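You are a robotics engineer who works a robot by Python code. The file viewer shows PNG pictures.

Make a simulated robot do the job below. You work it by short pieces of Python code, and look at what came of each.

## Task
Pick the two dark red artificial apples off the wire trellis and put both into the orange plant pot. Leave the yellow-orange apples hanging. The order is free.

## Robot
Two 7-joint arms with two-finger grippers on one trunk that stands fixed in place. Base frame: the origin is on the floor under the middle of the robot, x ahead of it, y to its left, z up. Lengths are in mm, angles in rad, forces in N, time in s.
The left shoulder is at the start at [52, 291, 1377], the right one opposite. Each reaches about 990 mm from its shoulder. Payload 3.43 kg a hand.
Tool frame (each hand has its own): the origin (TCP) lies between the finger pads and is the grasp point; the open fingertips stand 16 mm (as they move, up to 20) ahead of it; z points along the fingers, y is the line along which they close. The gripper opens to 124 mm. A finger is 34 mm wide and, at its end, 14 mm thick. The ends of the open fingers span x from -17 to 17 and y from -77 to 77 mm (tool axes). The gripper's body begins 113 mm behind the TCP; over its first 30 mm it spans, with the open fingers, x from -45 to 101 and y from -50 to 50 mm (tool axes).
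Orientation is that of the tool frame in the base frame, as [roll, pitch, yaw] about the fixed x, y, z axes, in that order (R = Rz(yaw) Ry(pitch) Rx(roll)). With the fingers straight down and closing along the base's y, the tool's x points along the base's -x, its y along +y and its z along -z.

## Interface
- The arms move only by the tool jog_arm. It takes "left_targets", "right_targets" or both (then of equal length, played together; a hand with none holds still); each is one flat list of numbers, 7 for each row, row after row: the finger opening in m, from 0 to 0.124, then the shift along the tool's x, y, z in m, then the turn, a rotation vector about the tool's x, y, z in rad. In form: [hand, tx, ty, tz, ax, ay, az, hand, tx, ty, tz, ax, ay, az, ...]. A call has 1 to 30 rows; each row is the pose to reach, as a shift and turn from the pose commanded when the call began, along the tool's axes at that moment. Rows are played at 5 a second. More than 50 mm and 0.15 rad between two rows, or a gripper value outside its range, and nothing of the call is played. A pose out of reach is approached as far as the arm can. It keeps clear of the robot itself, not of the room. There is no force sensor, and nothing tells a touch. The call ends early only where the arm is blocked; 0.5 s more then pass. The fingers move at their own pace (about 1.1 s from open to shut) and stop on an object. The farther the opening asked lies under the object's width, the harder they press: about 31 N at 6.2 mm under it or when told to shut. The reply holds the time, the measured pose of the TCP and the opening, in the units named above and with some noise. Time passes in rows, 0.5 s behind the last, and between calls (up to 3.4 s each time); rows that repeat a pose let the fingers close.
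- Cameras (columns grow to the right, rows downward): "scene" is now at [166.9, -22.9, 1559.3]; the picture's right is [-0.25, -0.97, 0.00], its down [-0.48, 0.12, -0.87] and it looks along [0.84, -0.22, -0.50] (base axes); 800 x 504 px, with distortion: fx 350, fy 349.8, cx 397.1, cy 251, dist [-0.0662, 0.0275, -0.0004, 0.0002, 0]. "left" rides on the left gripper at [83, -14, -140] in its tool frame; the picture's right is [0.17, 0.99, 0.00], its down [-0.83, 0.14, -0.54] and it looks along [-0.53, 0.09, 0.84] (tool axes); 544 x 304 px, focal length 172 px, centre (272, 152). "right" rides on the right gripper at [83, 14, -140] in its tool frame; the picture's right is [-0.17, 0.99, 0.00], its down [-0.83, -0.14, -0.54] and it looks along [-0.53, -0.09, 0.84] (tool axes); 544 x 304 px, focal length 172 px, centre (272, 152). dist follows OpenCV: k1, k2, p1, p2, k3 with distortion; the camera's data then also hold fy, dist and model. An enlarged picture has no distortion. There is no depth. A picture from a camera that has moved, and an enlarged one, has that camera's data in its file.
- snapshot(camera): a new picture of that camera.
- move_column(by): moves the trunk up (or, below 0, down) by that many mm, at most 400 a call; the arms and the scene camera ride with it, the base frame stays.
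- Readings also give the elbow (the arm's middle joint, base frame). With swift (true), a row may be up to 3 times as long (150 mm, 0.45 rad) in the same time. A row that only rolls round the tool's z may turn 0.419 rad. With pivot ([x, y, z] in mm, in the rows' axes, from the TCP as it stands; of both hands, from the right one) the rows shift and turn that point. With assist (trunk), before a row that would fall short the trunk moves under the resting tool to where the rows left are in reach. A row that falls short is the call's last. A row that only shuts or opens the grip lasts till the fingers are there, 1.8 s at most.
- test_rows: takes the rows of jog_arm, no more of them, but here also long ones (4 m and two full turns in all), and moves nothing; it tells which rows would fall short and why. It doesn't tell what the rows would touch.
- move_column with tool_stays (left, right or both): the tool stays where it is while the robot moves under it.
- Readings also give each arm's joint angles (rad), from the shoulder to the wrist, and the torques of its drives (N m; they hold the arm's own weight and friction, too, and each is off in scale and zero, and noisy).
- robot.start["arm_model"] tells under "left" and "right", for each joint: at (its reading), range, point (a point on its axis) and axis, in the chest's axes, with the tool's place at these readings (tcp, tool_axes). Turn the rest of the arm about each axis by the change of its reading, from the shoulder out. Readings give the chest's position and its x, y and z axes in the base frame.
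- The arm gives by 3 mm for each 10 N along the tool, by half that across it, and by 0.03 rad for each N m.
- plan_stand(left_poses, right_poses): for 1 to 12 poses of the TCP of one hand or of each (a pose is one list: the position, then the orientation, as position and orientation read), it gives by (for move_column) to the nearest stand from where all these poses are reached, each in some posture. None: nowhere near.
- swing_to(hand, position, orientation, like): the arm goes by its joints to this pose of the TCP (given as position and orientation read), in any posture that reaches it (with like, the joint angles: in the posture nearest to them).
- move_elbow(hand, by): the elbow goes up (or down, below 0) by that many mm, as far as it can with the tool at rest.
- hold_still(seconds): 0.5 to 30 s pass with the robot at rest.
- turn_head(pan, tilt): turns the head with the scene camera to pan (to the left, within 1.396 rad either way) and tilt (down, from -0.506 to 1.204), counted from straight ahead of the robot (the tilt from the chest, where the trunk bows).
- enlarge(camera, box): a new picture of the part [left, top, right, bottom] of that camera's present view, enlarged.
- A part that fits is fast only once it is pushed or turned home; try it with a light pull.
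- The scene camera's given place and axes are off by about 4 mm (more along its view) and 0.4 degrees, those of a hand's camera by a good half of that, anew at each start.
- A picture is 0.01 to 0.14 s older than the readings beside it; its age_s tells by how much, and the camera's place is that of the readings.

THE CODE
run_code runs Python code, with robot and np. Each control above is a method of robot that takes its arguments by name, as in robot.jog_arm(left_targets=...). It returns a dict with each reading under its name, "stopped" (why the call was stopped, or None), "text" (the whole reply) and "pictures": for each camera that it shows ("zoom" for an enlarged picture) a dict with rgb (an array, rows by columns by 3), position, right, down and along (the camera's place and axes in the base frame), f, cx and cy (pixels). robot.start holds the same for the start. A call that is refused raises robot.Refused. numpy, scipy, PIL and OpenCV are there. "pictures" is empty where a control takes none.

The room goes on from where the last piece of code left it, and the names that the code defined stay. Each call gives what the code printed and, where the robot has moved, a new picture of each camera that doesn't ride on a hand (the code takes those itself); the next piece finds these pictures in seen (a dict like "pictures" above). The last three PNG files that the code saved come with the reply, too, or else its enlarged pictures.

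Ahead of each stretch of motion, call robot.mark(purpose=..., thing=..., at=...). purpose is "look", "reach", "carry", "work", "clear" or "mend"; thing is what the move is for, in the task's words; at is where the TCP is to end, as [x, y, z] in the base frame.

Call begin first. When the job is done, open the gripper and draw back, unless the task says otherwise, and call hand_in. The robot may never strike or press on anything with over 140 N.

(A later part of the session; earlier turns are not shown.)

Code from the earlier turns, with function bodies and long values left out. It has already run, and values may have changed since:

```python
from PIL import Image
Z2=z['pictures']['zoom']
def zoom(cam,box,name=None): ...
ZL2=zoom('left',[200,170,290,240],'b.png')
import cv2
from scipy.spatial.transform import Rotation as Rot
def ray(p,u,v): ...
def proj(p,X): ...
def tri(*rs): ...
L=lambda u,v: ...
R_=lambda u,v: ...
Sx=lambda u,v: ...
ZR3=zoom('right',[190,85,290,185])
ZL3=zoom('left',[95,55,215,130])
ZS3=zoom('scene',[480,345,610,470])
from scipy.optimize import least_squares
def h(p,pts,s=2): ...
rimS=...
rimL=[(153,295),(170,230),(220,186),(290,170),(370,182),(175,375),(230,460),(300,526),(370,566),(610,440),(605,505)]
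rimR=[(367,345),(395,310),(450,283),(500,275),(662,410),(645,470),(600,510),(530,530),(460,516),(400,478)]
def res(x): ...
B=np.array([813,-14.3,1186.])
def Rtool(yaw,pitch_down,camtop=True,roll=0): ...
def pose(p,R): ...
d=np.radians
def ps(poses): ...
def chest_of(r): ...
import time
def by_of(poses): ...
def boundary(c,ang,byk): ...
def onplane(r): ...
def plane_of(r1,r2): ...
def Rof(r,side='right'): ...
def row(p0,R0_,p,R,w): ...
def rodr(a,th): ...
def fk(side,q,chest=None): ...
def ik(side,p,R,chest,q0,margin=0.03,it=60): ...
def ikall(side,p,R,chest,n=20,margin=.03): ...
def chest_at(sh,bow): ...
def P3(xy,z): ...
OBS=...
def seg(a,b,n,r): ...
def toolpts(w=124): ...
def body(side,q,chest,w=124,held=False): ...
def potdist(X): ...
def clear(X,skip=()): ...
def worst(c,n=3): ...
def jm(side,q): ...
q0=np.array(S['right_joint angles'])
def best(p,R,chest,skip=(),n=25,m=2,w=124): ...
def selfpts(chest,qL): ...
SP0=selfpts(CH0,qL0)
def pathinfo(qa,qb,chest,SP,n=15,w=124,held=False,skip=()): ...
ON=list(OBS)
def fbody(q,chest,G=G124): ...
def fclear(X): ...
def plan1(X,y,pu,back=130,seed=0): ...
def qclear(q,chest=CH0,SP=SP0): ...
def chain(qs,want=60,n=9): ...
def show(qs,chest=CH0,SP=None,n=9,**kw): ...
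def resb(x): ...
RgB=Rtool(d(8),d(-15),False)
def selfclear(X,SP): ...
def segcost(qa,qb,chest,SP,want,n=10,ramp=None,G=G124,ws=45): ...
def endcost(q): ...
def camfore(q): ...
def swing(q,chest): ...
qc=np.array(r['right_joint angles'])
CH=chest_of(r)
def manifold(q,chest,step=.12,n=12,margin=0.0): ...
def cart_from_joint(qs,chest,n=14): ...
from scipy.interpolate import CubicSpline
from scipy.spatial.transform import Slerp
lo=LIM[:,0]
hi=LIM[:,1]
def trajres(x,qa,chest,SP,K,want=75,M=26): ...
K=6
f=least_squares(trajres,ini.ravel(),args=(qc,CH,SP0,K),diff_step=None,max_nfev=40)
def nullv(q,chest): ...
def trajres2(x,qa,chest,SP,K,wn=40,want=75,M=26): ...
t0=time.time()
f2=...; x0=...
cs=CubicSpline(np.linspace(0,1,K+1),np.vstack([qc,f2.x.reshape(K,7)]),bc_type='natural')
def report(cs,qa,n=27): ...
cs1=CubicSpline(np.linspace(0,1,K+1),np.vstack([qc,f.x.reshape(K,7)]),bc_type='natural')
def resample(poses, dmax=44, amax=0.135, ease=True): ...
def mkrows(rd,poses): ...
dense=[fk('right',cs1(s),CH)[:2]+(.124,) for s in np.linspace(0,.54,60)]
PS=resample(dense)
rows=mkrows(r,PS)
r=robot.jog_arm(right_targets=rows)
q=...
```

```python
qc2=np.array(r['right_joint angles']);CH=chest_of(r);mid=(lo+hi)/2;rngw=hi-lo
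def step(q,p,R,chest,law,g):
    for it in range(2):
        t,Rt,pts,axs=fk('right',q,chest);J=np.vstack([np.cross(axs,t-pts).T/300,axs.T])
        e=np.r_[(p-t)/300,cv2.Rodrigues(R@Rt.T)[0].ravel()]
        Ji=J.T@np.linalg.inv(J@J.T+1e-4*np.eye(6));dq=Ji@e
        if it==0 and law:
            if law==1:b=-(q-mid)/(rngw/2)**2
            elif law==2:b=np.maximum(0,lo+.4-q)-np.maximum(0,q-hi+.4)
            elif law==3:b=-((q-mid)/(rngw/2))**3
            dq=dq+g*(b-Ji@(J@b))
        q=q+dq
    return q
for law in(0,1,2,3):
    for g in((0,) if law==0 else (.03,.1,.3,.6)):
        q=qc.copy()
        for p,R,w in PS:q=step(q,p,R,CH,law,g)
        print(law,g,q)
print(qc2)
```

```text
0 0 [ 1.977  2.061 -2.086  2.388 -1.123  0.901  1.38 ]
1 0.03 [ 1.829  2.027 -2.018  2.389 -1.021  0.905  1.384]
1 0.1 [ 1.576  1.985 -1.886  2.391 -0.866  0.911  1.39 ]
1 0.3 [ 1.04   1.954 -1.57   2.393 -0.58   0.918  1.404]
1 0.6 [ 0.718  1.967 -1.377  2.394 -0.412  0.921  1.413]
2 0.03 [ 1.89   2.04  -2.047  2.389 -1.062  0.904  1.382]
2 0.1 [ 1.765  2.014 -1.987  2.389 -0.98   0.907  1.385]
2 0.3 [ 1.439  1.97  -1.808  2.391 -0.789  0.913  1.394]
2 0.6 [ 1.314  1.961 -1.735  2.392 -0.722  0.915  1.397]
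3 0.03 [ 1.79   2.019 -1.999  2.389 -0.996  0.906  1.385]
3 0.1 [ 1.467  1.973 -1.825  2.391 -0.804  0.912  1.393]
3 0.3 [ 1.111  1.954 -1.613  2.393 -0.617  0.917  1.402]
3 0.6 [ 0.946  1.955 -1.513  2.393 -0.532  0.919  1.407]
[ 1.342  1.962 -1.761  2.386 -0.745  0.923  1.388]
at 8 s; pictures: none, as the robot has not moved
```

```python
pc,Rc_=fk('right',qc2,CH)[:2]
pe=B-RgB[:,2]*150;rve=Rot.from_matrix(RgB@Rc_.T).as_rotvec();print(rve,np.linalg.norm(rve))
w0=pc-245*Rc_[:,2];we=pe-245*RgB[:,2]
def path2(x,M=24):
    x=x.reshape(-1,6);kk=len(x)
    Y=np.vstack([np.r_[w0/300,0,0,0],x,np.r_[we/300,rve]]);c=CubicSpline(np.linspace(0,1,kk+2),Y,bc_type='natural')(np.linspace(0,1,M))
    Rs=Rot.from_rotvec(c[:,3:]).as_matrix()@Rc_
    return [(c[i,:3]*300+245*Rs[i][:,2],Rs[i],.124) for i in range(M)],c
def shoot(x,laws=((0,0),(1,.18)),want=70):
    P,c=path2(x);res=[np.diff(c,axis=0).ravel()*5,np.diff(c,2,axis=0).ravel()*10]
    mg=np.array([.15,.15,.15,.12,.12,.2,.2])
    for law,g in laws:
        q=qc2.copy()
        for p,R,_ in P[1:]:
            q=step(q,p,R,CH,law,g);X,_,_=fbody(q,CH);cl=fclear(X);cl[ON.index('B')]=99
            res.append([max(0,want-cl.min())/10,max(0,35-selfclear(X,SP0))/8]);res.append((np.maximum(0,lo+mg-q)+np.maximum(0,q-hi+mg))*10)
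    return np.concatenate(res)
outs=[];t0=time.time()
for knots in ([[120,-450,1010],[130,-310,900],[260,-170,930]],):
    ini=np.array([np.r_[np.array(k_)/300,rve*s] for k_,s in zip(knots,(.25,.55,.85))]).ravel()
    f3=least_squares(shoot,ini,max_nfev=30,diff_step=1e-4);outs.append((f3.cost,f3.x));print(f3.cost,time.time()-t0)
P,c=path2(outs[0][1])
Qs={lw:qc2.copy() for lw in((0,0),(1,.18),(2,.5),(3,.15),(1,.5))}
for p,R,_ in P[1:]:
    s=''
    for lw in Qs:
        Qs[lw]=step(Qs[lw],p,R,CH,*lw);X=fbody(Qs[lw],CH)[0];s+=' %3d/%3d'%(fclear(X).min(),selfclear(X,SP0))
    print(p.round(),(p-245*R[:,2]).round(),R[:,2].round(2),Qs[(0,0)].round(2),Qs[(1,.18)][:3].round(2),s)
```

```text
[-0.364 -1.434 -1.32 ] 1.9832018875246535
5.700605268482514 22.55765652656555
[ 123. -291. 1081.] [ 156. -519. 1164.] [-0.14  0.93 -0.34] [ 1.36  1.88 -1.86  2.4  -0.61  0.77  1.42] [ 1.31  1.88 -1.83]   72/112  72/112  72/112  72/112  72/111
[ 139. -267. 1050.] [ 161. -493. 1142.] [-0.09  0.92 -0.38] [ 1.36  1.78 -1.96  2.4  -0.47  0.61  1.42] [ 1.27  1.78 -1.88]   70/111  70/111  70/111  70/111  70/111
[ 156. -243. 1021.] [ 164. -466. 1122.] [-0.04  0.91 -0.41] [ 1.35  1.68 -2.04  2.4  -0.33  0.46  1.41] [ 1.21  1.67 -1.92]   69/112  69/112  69/112  69/112  70/112
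[ 172. -220.  996.] [ 166. -440. 1103.] [ 0.03  0.9  -0.44] [ 1.32  1.57 -2.11  2.39 -0.18  0.32  1.39] [ 1.15  1.57 -1.94]   74/113  74/113  74/113  74/113  74/113
[ 188. -197.  974.] [ 165. -413. 1088.] [ 0.1   0.88 -0.46] [ 1.28  1.47 -2.15  2.38 -0.02  0.18  1.35] [ 1.09  1.48 -1.94]   83/114  84/114  83/114  84/114  84/114
[ 204. -176.  958.] [ 161. -387. 1076.] [ 0.18  0.86 -0.48] [ 1.21  1.36 -2.18  2.38  0.14  0.05  1.29] [ 1.01  1.39 -1.94]   87/114  92/114  87/114  91/114  96/114
[ 218. -156.  948.] [ 153. -360. 1067.] [ 0.27  0.83 -0.48] [ 1.14  1.27 -2.18  2.38  0.31 -0.08  1.21] [ 0.92  1.3  -1.92]   87/114  99/114  87/114  97/114 108/114
[ 233. -137.  944.] [ 144. -333. 1062.] [ 0.36  0.8  -0.48] [ 1.05  1.18 -2.17  2.39  0.48 -0.19  1.09] [ 0.83  1.22 -1.89]   85/113 106/113  85/113 104/113 123/113
[ 247. -121.  945.] [ 135. -307. 1059.] [ 0.46  0.76 -0.47] [ 0.95  1.08 -2.15  2.4   0.66 -0.28  0.95] [ 0.72  1.13 -1.85]   79/112 113/112  79/112 110/112 141/112
[ 263. -107.  950.] [ 129. -281. 1058.] [ 0.55  0.71 -0.44] [ 0.86  0.99 -2.11  2.4   0.84 -0.34  0.79] [ 0.62  1.04 -1.79]   73/112 117/112  73/112 114/112 160/111
[282. -94. 959.] [ 126. -256. 1058.] [ 0.63  0.66 -0.41] [ 0.78  0.89 -2.05  2.39  0.99 -0.38  0.64] [ 0.53  0.94 -1.73]   69/113 125/112  70/113 120/112 180/112
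[303. -83. 969.] [ 130. -231. 1059.] [ 0.71  0.61 -0.37] [ 0.72  0.8  -1.99  2.38  1.12 -0.41  0.49] [ 0.46  0.85 -1.65]   69/115 133/114  70/115 127/114 200/114
[328. -72. 982.] [ 140. -208. 1060.] [ 0.77  0.55 -0.32] [ 0.69  0.72 -1.93  2.35  1.21 -0.43  0.38] [ 0.41  0.75 -1.57]   69/108 142/108  71/108 133/108 218/108
[356. -62. 995.] [ 155. -186. 1061.] [ 0.82  0.5  -0.27] [ 0.68  0.64 -1.88  2.32  1.27 -0.44  0.29] [ 0.39  0.66 -1.49]   70/ 96 149/ 94  76/ 95 139/ 94 233/ 92
[ 387.  -53. 1009.] [ 175. -165. 1063.] [ 0.86  0.46 -0.22] [ 0.7   0.57 -1.82  2.28  1.31 -0.45  0.23] [ 0.38  0.58 -1.41]   69/ 87 155/ 84  81/ 86 142/ 84 232/ 82
[ 420.  -46. 1025.] [ 200. -146. 1065.] [ 0.9   0.41 -0.16] [ 0.72  0.51 -1.77  2.22  1.34 -0.46  0.19] [ 0.39  0.5  -1.34]   69/ 86 158/ 82  85/ 85 144/ 83 205/ 79
[ 454.  -40. 1041.] [ 228. -130. 1067.] [ 0.92  0.37 -0.11] [ 0.76  0.45 -1.72  2.16  1.35 -0.47  0.17] [ 0.41  0.43 -1.27]   69/ 94 160/ 88  89/ 92 144/ 89 179/ 85
[ 490.  -36. 1057.] [ 259. -116. 1069.] [ 0.94  0.32 -0.05] [ 0.81  0.41 -1.68  2.09  1.35 -0.48  0.17] [ 0.44  0.36 -1.21]   71/109 155/102  92/107 144/103 155/ 98
[ 526.  -34. 1075.] [ 291. -103. 1072.] [0.96 0.28 0.01] [ 0.86  0.37 -1.64  2.01  1.34 -0.48  0.18] [ 0.48  0.3  -1.15]   74/131 135/121  95/127 135/123 135/107
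[ 563.  -33. 1093.] [ 326.  -93. 1075.] [0.97 0.24 0.07] [ 0.91  0.34 -1.6   1.92  1.32 -0.47  0.21] [ 0.53  0.25 -1.1 ]   79/149 120/126  99/143 120/131 120/100
[ 599.  -33. 1111.] [ 362.  -84. 1078.] [0.97 0.21 0.13] [ 0.96  0.31 -1.56  1.82  1.3  -0.46  0.24] [ 0.58  0.2  -1.05]   88/147 112/120 106/139 112/126 112/ 95
[ 635.  -34. 1129.] [ 398.  -75. 1081.] [0.97 0.17 0.2 ] [ 1.    0.27 -1.53  1.71  1.28 -0.44  0.28] [ 0.64  0.15 -1.  ]  100/143 100/114 100/135 100/121 100/ 90
[ 670.  -34. 1147.] [ 435.  -67. 1084.] [0.96 0.13 0.26] [ 1.05  0.23 -1.5   1.59  1.26 -0.41  0.33] [ 0.69  0.1  -0.96]   72/139  72/109  72/130  72/116  72/ 87
at 8 s; pictures: none, as the robot has not moved
```

```python
def step2(q,p,R,chest,qref,g,Wt=None):
    Wt=np.ones(7) if Wt is None else Wt
    for it in range(2):
        t,Rt,pts,axs=fk('right',q,chest);J=np.vstack([np.cross(axs,t-pts).T/300,axs.T])
        e=np.r_[(p-t)/300,cv2.Rodrigues(R@Rt.T)[0].ravel()]
        Ji=(J*Wt).T@np.linalg.inv((J*Wt)@J.T+1e-4*np.eye(6));dq=Ji@e
        if it==0:b=qref-q;dq=dq+g*(b-Ji@(J@b))
        q=q+dq
    return q
P,c=path2(outs[0][1],80);P[0]=(np.array(r['right_position']),Rof(r),.124)
PS2=resample(P);print(len(PS2))
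for nm,ref1,ref2,g,Wt in (('home',q0,q0,.03,None),('home',q0,q0,.1,None),('callstart',qc,qc2,.1,None),('callstart',qc,qc2,.5,None),('weighted',qc,qc2,0,np.array([.2,.2,.5,.5,1,1,1])),('weighted',qc,qc2,0,np.array([.1,.1,1,1,1,1,1]))):
    q=qc.copy()
    for p,R,w in PS:q=step2(q,p,R,CH,ref1,g,Wt)
    q1=q.copy();q=qc2.copy();cl=[]
    for p,R,w in PS2:q=step2(q,p,R,CH,ref2,g,Wt);cl.append(int(fclear(fbody(q,CH)[0]).min()))
    print(nm,g,q1[:3].round(2),cl)
rows=mkrows(r,PS2[:30]);print(robot.test_rows(right_targets=rows)['text'])
```

```text
21
home 0.03 [0.5  0.31 1.26] [74, 72, 69, 71, 81, 93, 104, 115, 127, 141, 154, 166, 174, 179, 176, 151, 130, 117, 110, 87, 72]
home 0.1 [-0.01  0.54  1.  ] [74, 72, 69, 71, 81, 99, 124, 153, 188, 227, 260, 268, 235, 205, 176, 151, 130, 117, 110, 87, 72]
callstart 0.1 [ 1.32  1.96 -1.74] [74, 72, 69, 71, 81, 88, 91, 91, 93, 96, 103, 110, 115, 117, 118, 118, 118, 117, 110, 87, 72]
callstart 0.5 [ 0.75  1.96 -1.4 ] [74, 72, 69, 71, 81, 91, 99, 109, 119, 131, 143, 154, 159, 159, 155, 148, 130, 117, 110, 87, 72]
weighted 0 [ 1.86  2.03 -2.03] [74, 72, 69, 71, 81, 86, 80, 63, 42, 30, 28, 34, 42, 50, 57, 63, 71, 80, 91, 87, 72]
weighted 0 [ 1.58  1.99 -1.89] [74, 72, 69, 71, 81, 83, 69, 43, 18, 9, 16, 29, 41, 51, 60, 68, 76, 85, 98, 87, 72]
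every row is in reach
at 8 s; pictures: scene
```

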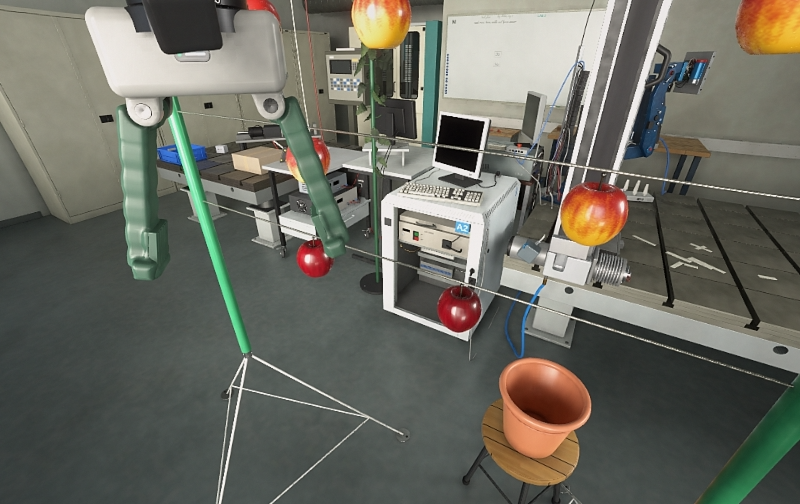

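```python
r=robot.jog_arm(right_targets=rows);print(r['text'])
def snap(cam,name=None,s=2):
    p=robot.snapshot(camera=cam)['pictures'][cam]
    if name:Image.fromarray(p['rgb']).resize((p['rgb'].shape[1]*s,p['rgb'].shape[0]*s),Image.LANCZOS).save(name)
    return p
HB=snap('right','a.png');print(proj(HB,B),{k:v for k,v in HB.items() if k!='rgb'})
```

```text
time: 12.8
left_position: [431.9, 35.8, 1426.4]
left_orientation: [-3.141, 0.0, 3.142]
left_width: 124.1
left_joint angles: [2.932, 0.045, -1.878, 1.494, -1.461, 1.033, 2.909]
left_joint torques: [16.67, 5.65, 4.54, -7.69, -0.11, -0.21, 0.21]
left_elbow: [261.6, 279.3, 1699.4]
right_position: [671.1, -35.1, 1145.6]
right_orientation: [-0.027, 1.308, 0.115]
right_width: 123.8
right_joint angles: [0.922, 0.213, -1.307, 1.62, 1.112, -0.298, 0.248]
right_joint torques: [22.67, -4.63, 4.68, 6.62, 0.53, 1.59, -0.16]
right_elbow: [271.5, -342.5, 1062.0]
right joints allow a turn about the tool's z of: [2.967, -3.316]
trunk travel left (down, up): [-525.0, 66.0]
chest position: [31.8, -0.1, 1383.8]
chest axes: [[0.9432, 0.0001, -0.3322], [0.0, 1.0, 0.0001], [0.3322, -0.0001, 0.9432]]
head pan, tilt: [-0.253, 0.518]
[[272.184 102.077]] {'position': array([ 555.7,  -38.1, 1028.5]), 'right': array([-0.182,  0.972,  0.152]), 'down': array([-0.711, -0.236,  0.662]), 'along': array([0.68 , 0.012, 0.734]), 'f': 172.4, 'cx': 272.0, 'cy': 152.0, 'age_s': 0.069}
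at 13 s; pictures: scene, a.png
```

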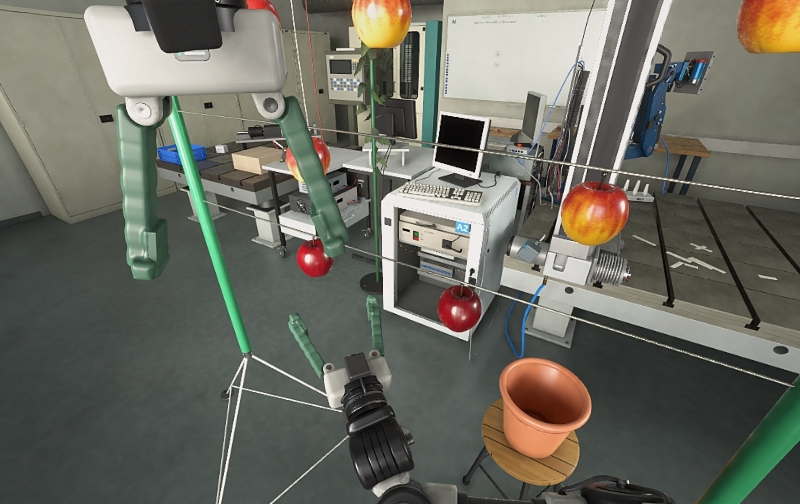

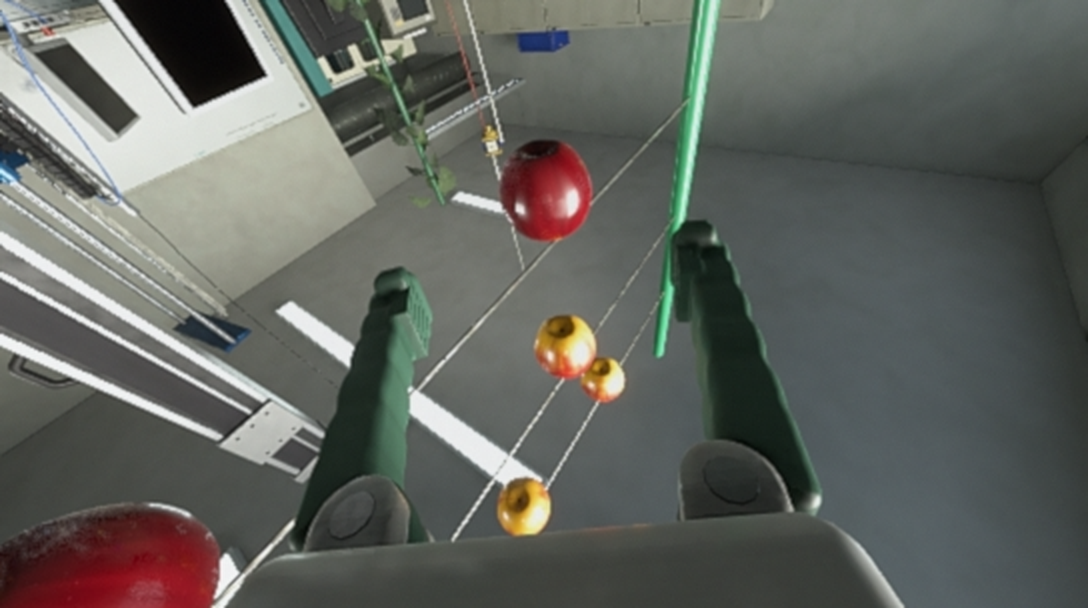

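```python
ZB=zoom('right',[230,60,320,135]);Image.fromarray(ZB['rgb']).resize((1088,608),Image.LANCZOS).save('a.png')
def redblob(p,near):
    im=p['rgb'].astype(float);m=((im[...,0]>1.55*im[...,1]+4)&(im[...,0]>1.4*im[...,2])&(im[...,1]<110)).astype(np.uint8)
    m=cv2.morphologyEx(m,cv2.MORPH_CLOSE,np.ones((5,5),np.uint8))
    cs_,_=cv2.findContours(m,cv2.RETR_EXTERNAL,cv2.CHAIN_APPROX_NONE)
    cs_=[c for c in cs_ if cv2.contourArea(c)>150]
    c=max(cs_,key=lambda c:cv2.pointPolygonTest(c,(float(near[0]),float(near[1])),True));hull=cv2.convexHull(c)
    mm=np.zeros(m.shape,np.uint8);cv2.fillConvexPoly(mm,hull,1);vv,uu=np.nonzero(mm)
    D=np.stack([(uu-p['cx'])/p['f'],(vv-p['cy'])/p['f'],np.ones(len(uu))],1);n=np.linalg.norm(D,axis=1);w=1/n**3
    c=(D/n[:,None]*w[:,None]).sum(0);c/=np.linalg.norm(c);ang=np.sqrt(w.sum()/p['f']**2/np.pi)
    return (np.array(p['position']),c[0]*p['right']+c[1]*p['down']+c[2]*p['along']),ang
rb=[redblob(ZB,proj(ZB,B)[0]),redblob(ZL2,(239,156)),redblob(Z2,(400,290))]
X,e=tri(*[a for a,_ in rb]);print(X,e,[ang*np.linalg.norm(X-a[0])*2 for a,ang in rb])
print(tri(rb[0][0],rb[1][0]),tri(rb[0][0],ray(Z2,405,288)))
```

```text
[ 820.167  -12.34  1180.992] [2.303 1.931 0.494] [np.float64(78.33892274620878), np.float64(78.18283124398114), np.float64(76.96709189163943)]
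(array([ 819.947,  -12.176, 1180.782]), array([2.106, 2.106])) (array([ 820.416,  -12.201, 1180.861]), array([2.159, 2.159]))
at 13 s; pictures: a.png
```

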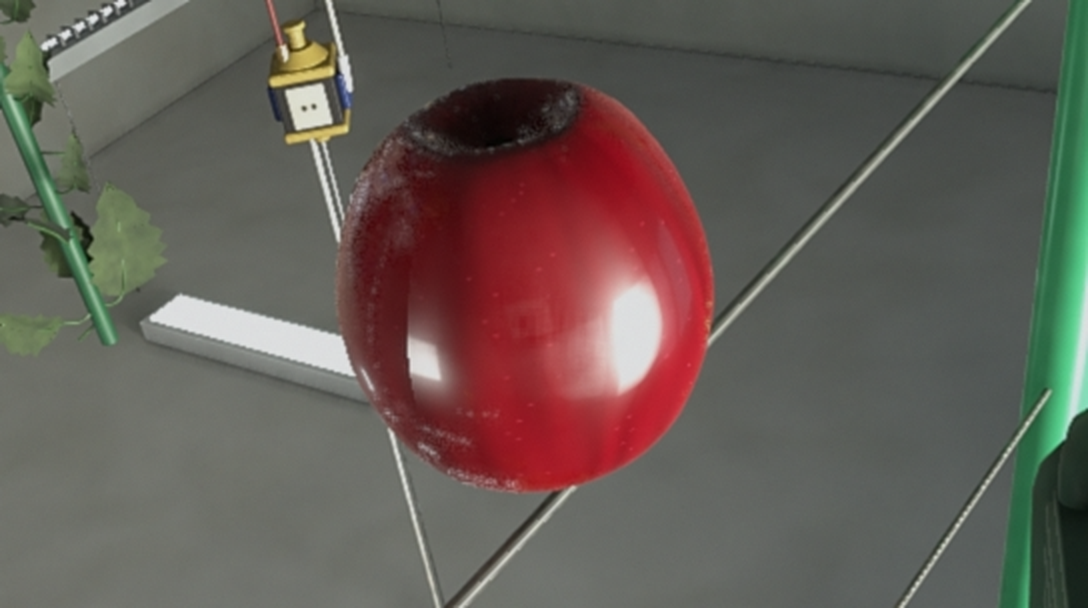

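```python
B=np.array([820,-12.5,1185.])
def line(p0,R0,p1,R1,w0,w1,n=30):
    sl=Slerp([0,1],Rot.from_matrix([R0,R1]))
    return [(p0+(p1-p0)*s,sl(s).as_matrix(),w0+(w1-w0)*s) for s in np.linspace(0,1,n)]
pn=np.array(r['right_position']);Rn=Rof(r)
PSg=resample(line(pn,Rn,B,RgB,.124,.124),dmax=32)
PSg+=[(B,RgB,.124),(B,RgB,.066),(B,RgB,.066)]
rows=mkrows(r,PSg);print(robot.test_rows(right_targets=rows)['text'])
robot.mark(purpose='reach',thing='dark red apple (far one)',at=[float(v) for v in B])
r=robot.jog_arm(right_targets=rows);print(r['text'])
HB2=snap('right','a.png');zoom('scene',[255,200,395,320],'b.png');
```

```text
every row is in reach
time: 16.4
left_position: [432.4, 35.9, 1426.4]
left_orientation: [-3.141, 0.0, 3.142]
left_width: 124.1
left_joint angles: [2.929, 0.045, -1.878, 1.496, -1.461, 1.031, 2.911]
left_joint torques: [16.96, 4.83, 4.53, -7.76, -0.16, -0.13, 0.19]
left_elbow: [261.6, 279.3, 1699.4]
right_position: [819.2, -13.4, 1183.1]
right_orientation: [0.017, 1.311, 0.153]
right_width: 76.3
right_joint angles: [1.147, 0.037, -1.155, 1.133, 0.833, -0.26, 0.534]
right_joint torques: [36.05, -7.65, 5.63, 8.09, 1.71, 2.87, -0.15]
right_elbow: [338.5, -275.5, 1121.8]
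right joints allow a turn about the tool's z of: [2.443, -4.712]
trunk travel left (down, up): [-525.0, 66.0]
chest position: [32.7, 0.1, 1384.0]
chest axes: [[0.9435, 0.0, -0.3313], [0.0, 1.0, 0.0], [0.3313, 0.0, 0.9435]]
head pan, tilt: [-0.253, 0.518]
at 16 s; pictures: scene, a.png, b.png
```

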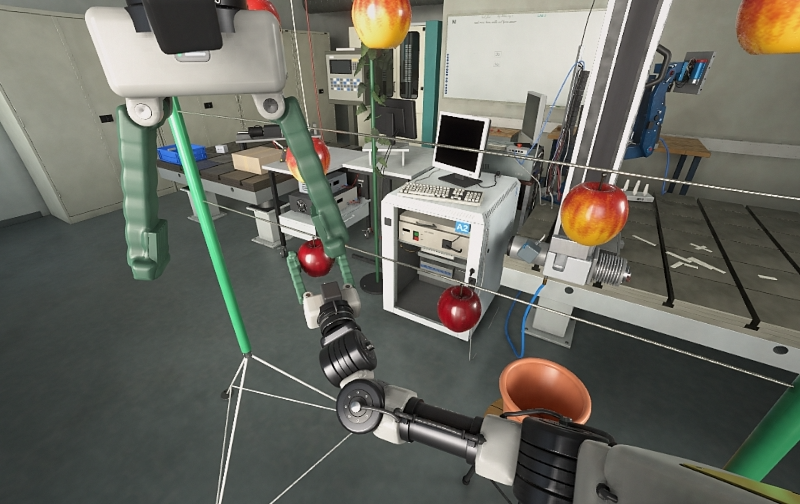

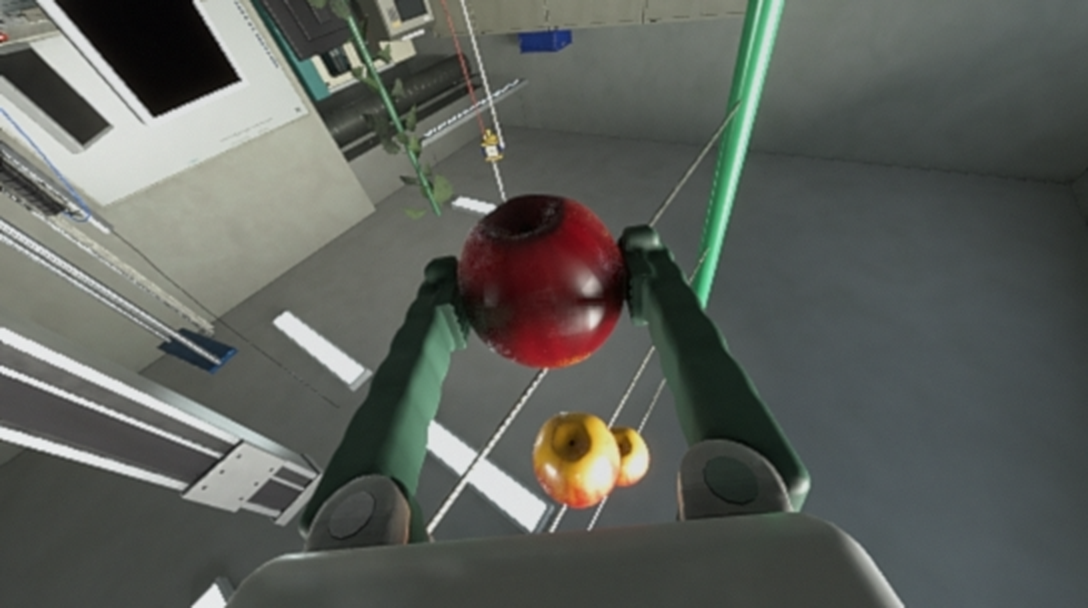

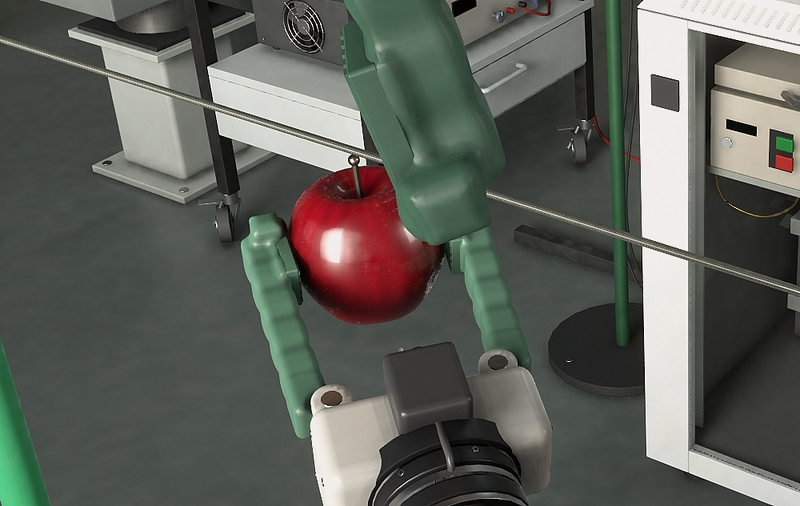

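```python
pn=np.array(r['right_position']);Rn=Rof(r)
robot.mark(purpose='work',thing='dark red apple (far one)',at=[float(v) for v in pn-[0,0,45]])
rows=mkrows(r,[(pn-[0,0,dz],Rn,.066) for dz in (3,7,12,18,25,34,45)])
r=robot.jog_arm(right_targets=rows);print(r['text'])
HB3=snap('right','a.png');zoom('scene',[255,200,395,320],'b.png');
```

```text
time: 18.4
left_position: [432.1, 35.8, 1426.4]
left_orientation: [-3.141, 0.0, 3.142]
left_width: 124.1
left_joint angles: [2.929, 0.045, -1.878, 1.496, -1.461, 1.031, 2.911]
left_joint torques: [16.33, 5.57, 4.71, -7.61, -0.14, -0.17, 0.2]
left_elbow: [261.6, 279.3, 1699.4]
right_position: [820.7, -14.1, 1141.3]
right_orientation: [0.024, 1.308, 0.161]
right_width: 76.3
right_joint angles: [1.119, -0.002, -1.175, 0.995, 0.857, -0.166, 0.606]
right_joint torques: [30.73, -7.52, 3.97, 6.58, 1.23, 1.62, -0.1]
right_elbow: [330.1, -262.4, 1113.2]
right joints allow a turn about the tool's z of: [2.443, -4.712]
trunk travel left (down, up): [-525.0, 66.0]
chest position: [32.4, 0.1, 1383.9]
chest axes: [[0.9436, 0.0, -0.3312], [0.0, 1.0, 0.0], [0.3312, 0.0, 0.9436]]
head pan, tilt: [-0.253, 0.518]
at 18 s; pictures: scene, a.png, b.png
```

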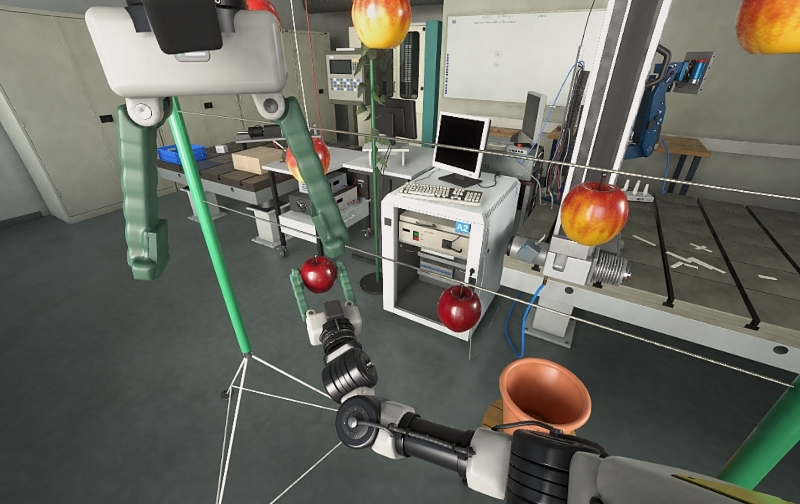

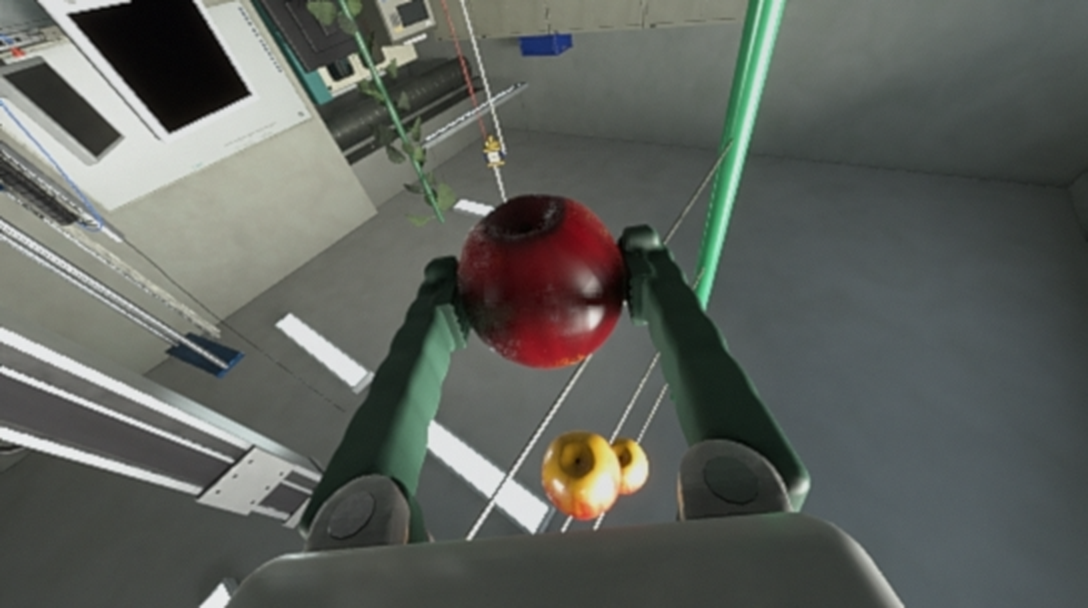

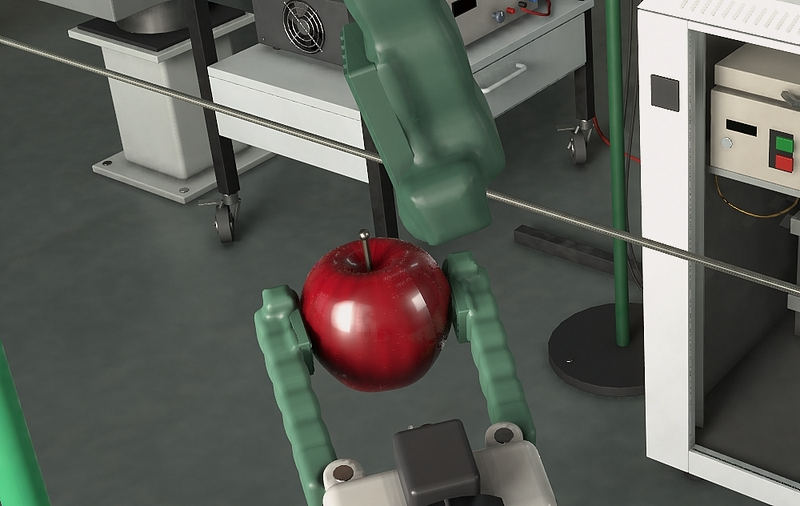

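```python
POT=np.array([754.,-660,640])
robot.mark(purpose='carry',thing='dark red apple (far one) to the orange plant pot',at=[770.,-632.,455.])
r=robot.move_column(by=-400);print(r['text'])
```

```text
time: 23.9
left_position: [515.6, 37.4, 860.0]
left_orientation: [3.138, -0.408, -3.139]
left_width: 124.1
left_joint angles: [2.964, 0.051, -1.866, 1.511, -1.461, 1.033, 2.929]
left_joint torques: [21.62, 3.27, 7.15, -5.48, -0.24, 0.24, 0.2]
left_elbow: [471.9, 281.1, 1179.8]
right_position: [819.1, -16.3, 742.2]
right_orientation: [0.016, 1.308, 0.15]
right_width: 76.3
right_joint angles: [1.096, -0.12, -0.646, 1.52, 0.522, -0.024, -0.049]
right_joint torques: [22.04, -11.78, 0.16, 9.36, 0.07, 1.76, -0.12]
right_elbow: [294.7, -226.6, 611.7]
trunk travel left (down, up): [-125.0, 466.0]
chest position: [136.3, -0.3, 978.0]
chest axes: [[0.7136, 0.0, -0.7005], [0.0, 1.0, 0.0], [0.7005, 0.0, 0.7136]]
head pan, tilt: [-0.253, 0.518]
the left hand was carried 83.0 mm aside
at 24 s; pictures: scene
```

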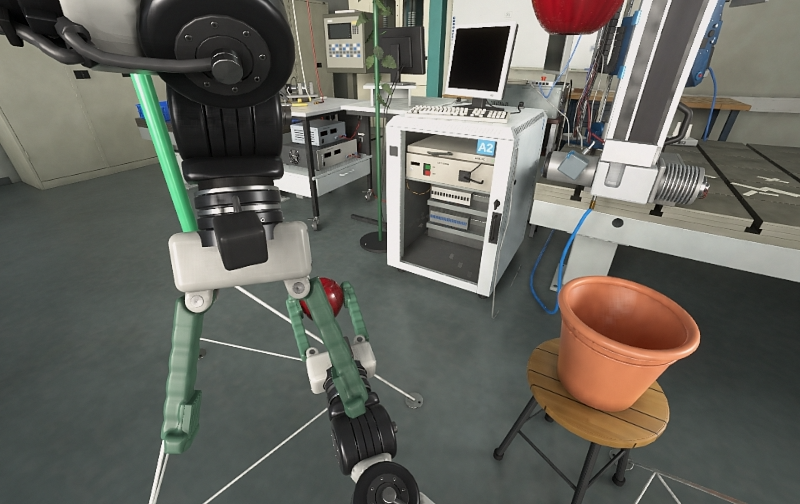

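```python
P1=seen['scene'];print({k:v for k,v in P1.items() if k!='rgb'})
ZP=zoom('scene',[520,265,710,450]);Image.fromarray(ZP['rgb']).resize((1600,1012),Image.LANCZOS).save('a.png')
ZA=zoom('scene',[500,0,660,80],'b.png')
CH=chest_of(r);qc3=np.array(r['right_joint angles']);qL=np.array(r['left_joint angles']);print(fk('right',qc3,CH)[0],fk('right',qc3,CH)[2][1])
```

```text
{'position': array([ 308.7,  -23. , 1124. ]), 'right': array([-0.25 , -0.968,  0.   ]), 'down': array([-0.48 ,  0.124, -0.868]), 'along': array([ 0.841, -0.217, -0.496]), 'f': 350.0, 'cx': 397.1, 'cy': 251.0, 'fy': 349.8, 'dist': array([-0.066,  0.028, -0.   ,  0.   ,  0.   ]), 'model': 'radial', 'age_s': 0.071}
[820.061 -15.264 742.306] [ 150.572 -291.3    963.99 ]
at 24 s; pictures: a.png, b.png
```

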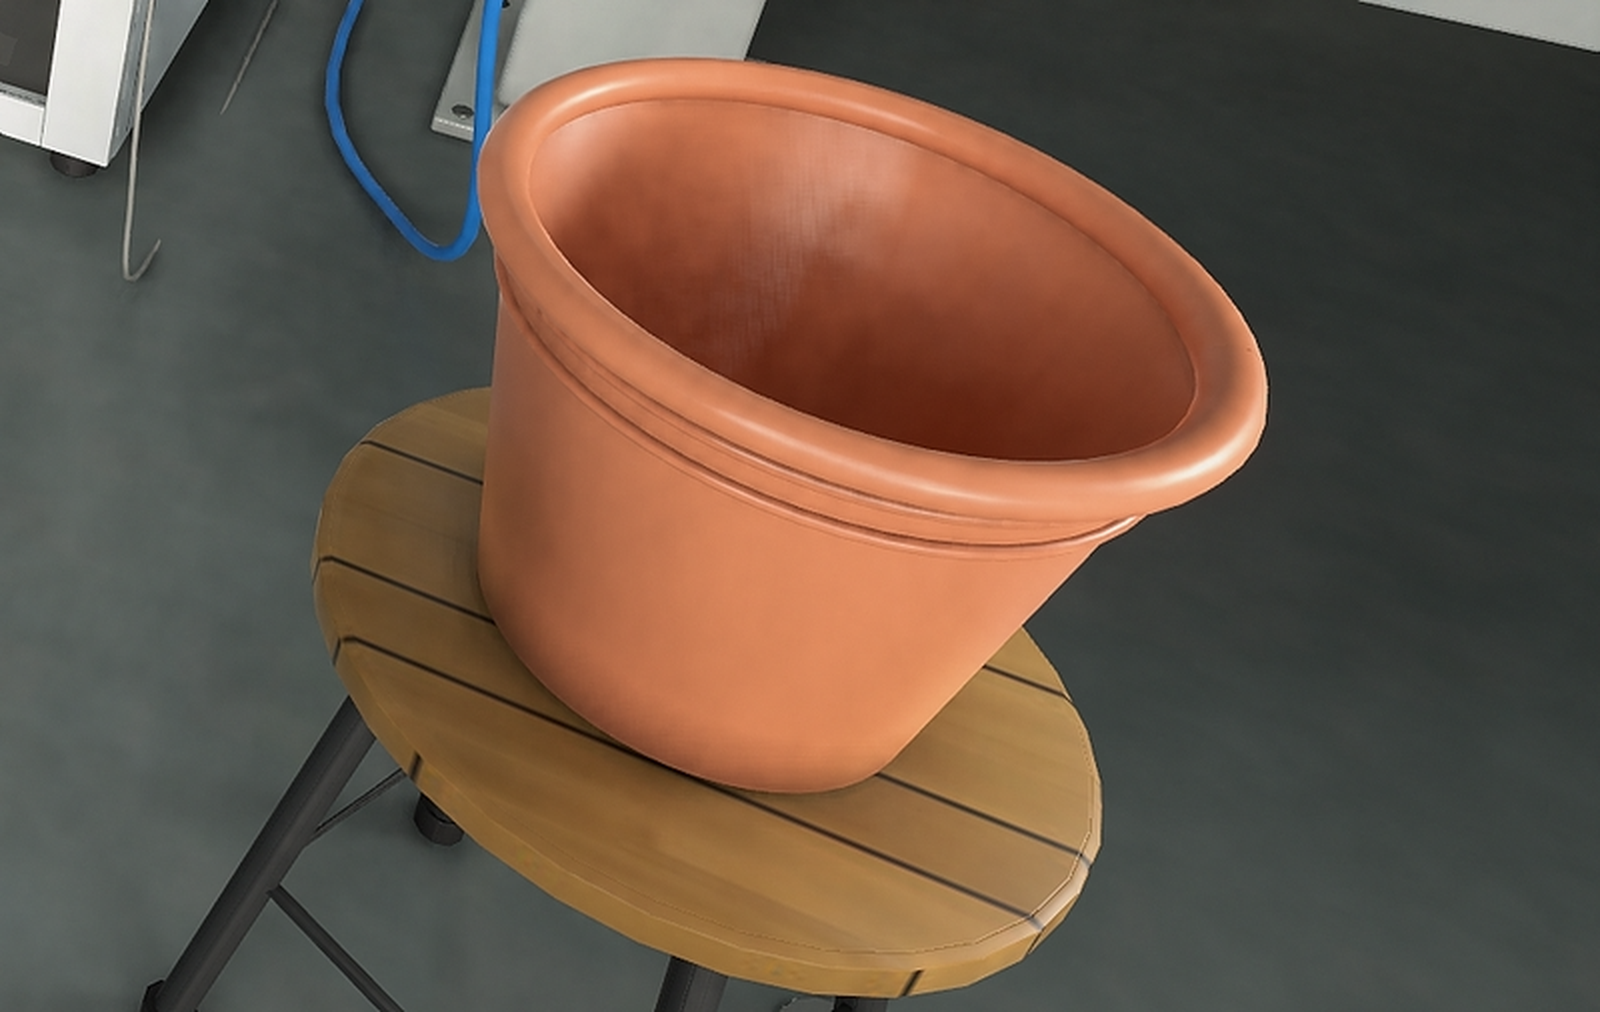

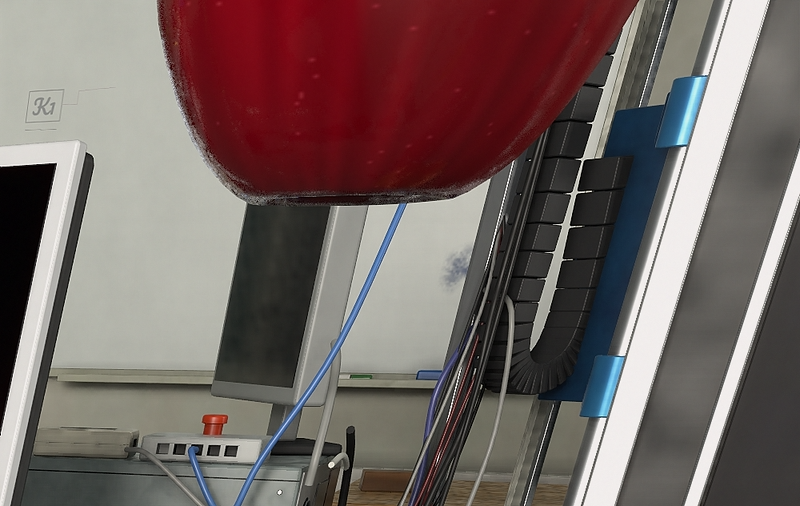

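```python
rimP=[(478,180),(495,120),(545,80),(620,61),(700,57),(800,66),(920,97),(1040,152),(1150,224),(1230,305),(1267,390),(1250,455),(1200,495),(1150,514)]
inP=[(529,170),(560,232),(640,320),(740,382),(860,430),(980,457),(1060,461),(1140,447),(1190,410)]
inS=[(483,300),(500,400),(560,484),(650,552),(760,608),(900,635),(1000,622),(1070,575)]
inL=[(400,228),(470,275),(530,335),(568,400),(577,470)]
ro=h(ZS3,rimS)+h(ZL3,rimL)+h(ZR3,rimR)+h(ZP,rimP);ri=h(ZP,inP)+h(ZS3,inS)+h(ZL3,inL)
th=np.linspace(0,2*np.pi,2000)
def res(x):
    c=x[:3];R=x[3];rt=x[4];C=c+R*np.stack([np.cos(th),np.sin(th),0*th],1);out=[]
    for rs,sg in((ro,1),(ri,-1)):
        for o,dd in rs:
            Pp=o+(c[2]-o[2])/dd[2]*dd;dist=np.linalg.norm(np.cross(C-o,dd),axis=1).min()
            out.append((dist if sg*(np.linalg.norm(Pp[:2]-c[:2])-R)>0 else -dist)-rt)
    return out
f=least_squares(res,[753,-659,633,130,9],diff_step=1e-4);print(f.x,np.std(f.fun))
print('groove a',tri(ray(ZS3,320/2,720/2),ray(ZP,348/2,638/2),ray(ZL3,795/2,380/2)))
print('groove b',tri(ray(ZS3,310/2,622/2),ray(ZP,325/2,559/2),ray(ZL3,778/2,430/2)))
print('groove c',tri(ray(ZS3,1040/2,980/2),ray(ZP,1085/2,858/2),ray(ZL3,435/2,100/2)))
print('groove d',tri(ray(ZS3,373/2,472/2),ray(ZP,370/2,443/2)))
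foot=h(ZP,[(500,630),(560,703),(640,752),(720,783),(800,793),(860,783)])+h(ZS3,[(500,755),(570,838),(660,888),(750,906),(820,892)])
ff=least_squares(lambda x:[np.linalg.norm((o+dd*(x[0]-o[2])/dd[2])[:2]-f.x[:2])-x[1] for o,dd in foot],[405,90]);print('foot',ff.x,ff.fun)
print('A bottom',tri(ray(ZA,350,200),(np.array([593,-243.5,1200.]),np.array([0,0,1.]))))
```

```text
[ 755.391 -660.392  629.666  129.304   10.084] 2.0795578285595133
groove a (array([ 779.447, -491.203,  415.907]), array([1.823, 0.354, 2.155]))
groove b (array([ 827.868, -512.167,  408.649]), array([1.316, 0.441, 1.54 ]))
groove c (array([ 612.589, -738.376,  400.868]), array([2.215, 1.645, 3.112]))
groove d (array([ 891.226, -579.759,  408.161]), array([0.473, 0.473]))
foot [408.358  93.953] [-0.782  1.079 -0.978 -0.992 -1.413 -1.213  0.925  2.461  1.251  0.527
 -0.865]
A bottom (array([ 593.017, -243.479, 1140.607]), array([0.027, 0.027]))
at 24 s; pictures: none, as the robot has not moved
```

```python
POT=np.array([755.,-660,640]);A=np.array([593,-243.5,1181.])
def potdist(X):
    rr=np.hypot(X[:,0]-POT[0],X[:,1]-POT[1]);Q=np.stack([rr,X[:,2]],1);best=np.full(len(X),1e9)
    for a,b,r_ in (((129.3,630),(129.3,630.1),10.5),((122,625),(91,412),3),((0,411),(91,411),4),((0,393),(175,393),15)):
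        a=np.array(a,float);b=np.array(b,float);s=np.clip((Q-a)@(b-a)/((b-a)@(b-a)),0,1)
        best=np.minimum(best,np.linalg.norm(Q-a-s[:,None]*(b-a),axis=1)-r_)
    return best-X[:,3]
OBS.pop('B',None)
OA=np.array([v[0] for v in OBS.values()]);OB=np.array([v[1] for v in OBS.values()]);OR=np.array([v[2] for v in OBS.values()]);ON=list(OBS)
YAW=d(-32.5);U=np.array([np.cos(YAW),np.sin(YAW),0]);V=np.array([-U[1],U[0],0])
CHL=chest_at((181,839),.90);CH5=chest_at((175,864),.876)
def Rpot(pd,roll): return Rtool(YAW,d(pd),False,d(roll))
for nm,ch in(('-500',CH5),('-525',CHL)):
  for roll in(-75,75):
    Rp=Rpot(84,roll);xo=-Rp[:,0].copy();xo[2]=0;xo/=np.linalg.norm(xo)
    for z,pd in((463,84),(560,80),(700,68)):
        Rp=Rpot(pd,roll);p=POT+xo*36+U*(4 if z<500 else 0);p[2]=z
        q,ok=ik('right',p,Rp,ch,[1.7,.45,.2,.9,0,-1.7,d(roll)*-1])
        X=body('right',q,ch,88)
        print(nm,roll,p.round(),pd,ok,q.round(2),'camdir',Rp[:,0].round(2),worst(clear(X)))
```

```text
-500 -75 [ 785. -638.  463.] 84 True [ 1.87  0.54  0.3   0.57 -1.03 -1.54 -0.32] camdir [-0.74 -0.68 -0.03] [('pot', 13), ('poleR', 57), ('legR2', 79)]
-500 -75 [ 782. -636.  560.] 80 True [ 1.9   0.4   0.66  0.89 -1.15 -1.95 -0.36] camdir [-0.73 -0.68 -0.04] [('pot', 30), ('poleR', 88), ('legR2', 103)]
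-500 -75 [ 782. -636.  700.] 68 False [ 1.77  0.48  0.16  1.41  0.3  -1.98 -1.44] camdir [-0.72 -0.69 -0.1 ] [('pot', 53), ('poleR', 69), ('legR2', 75)]
-500 75 [ 748. -696.  463.] 84 True [ 1.94  0.44  0.31  0.52  1.09 -1.49  0.25] camdir [ 0.3   0.95 -0.03] [('pot', 13), ('poleR', 86), ('legR2', 109)]
-500 75 [ 744. -694.  560.] 80 True [ 1.86  0.58 -0.09  0.85  1.22 -1.96  0.3 ] camdir [ 0.3   0.95 -0.04] [('pot', 30), ('poleR', 55), ('legR2', 76)]
-500 75 [ 744. -694.  700.] 68 False [ 1.78  0.44  0.51  1.42 -0.29 -1.98  1.44] camdir [ 0.32  0.94 -0.1 ] [('pot', 54), ('poleR', 71), ('legR2', 77)]
-525 -75 [ 785. -638.  463.] 84 True [ 1.89  0.51  0.43  0.66 -1.1  -1.68 -0.31] camdir [-0.74 -0.68 -0.03] [('pot', -2), ('poleR', 67), ('legR2', 73)]
-525 -75 [ 782. -636.  560.] 80 True [ 1.84  0.37  0.54  1.12 -0.62 -1.98 -0.81] camdir [-0.73 -0.68 -0.04] [('pot', 30), ('legR2', 86), ('poleR', 95)]
-525 -75 [ 782. -636.  700.] 68 False [ 1.76  0.63 -0.11  1.43  0.93 -1.98 -1.82] camdir [-0.72 -0.69 -0.1 ] [('poleR', 37), ('legR2', 38), ('legR1', 48)]
-525 75 [ 748. -696.  463.] 84 True [ 1.94  0.47  0.18  0.6   1.16 -1.64  0.22] camdir [ 0.3   0.95 -0.03] [('pot', 3), ('poleR', 83), ('legR2', 93)]
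-525 75 [ 744. -694.  560.] 80 True [ 1.76  0.57  0.14  1.12  0.62 -1.98  0.8 ] camdir [ 0.3   0.95 -0.04] [('pot', 30), ('legR2', 46), ('poleR', 48)]
-525 75 [ 744. -694.  700.] 68 False [ 1.74  0.67  0.07  1.41  0.79 -1.98  0.77] camdir [ 0.32  0.94 -0.1 ] [('poleR', 23), ('legR2', 27), ('legR1', 34)]
at 24 s; pictures: none, as the robot has not moved
```

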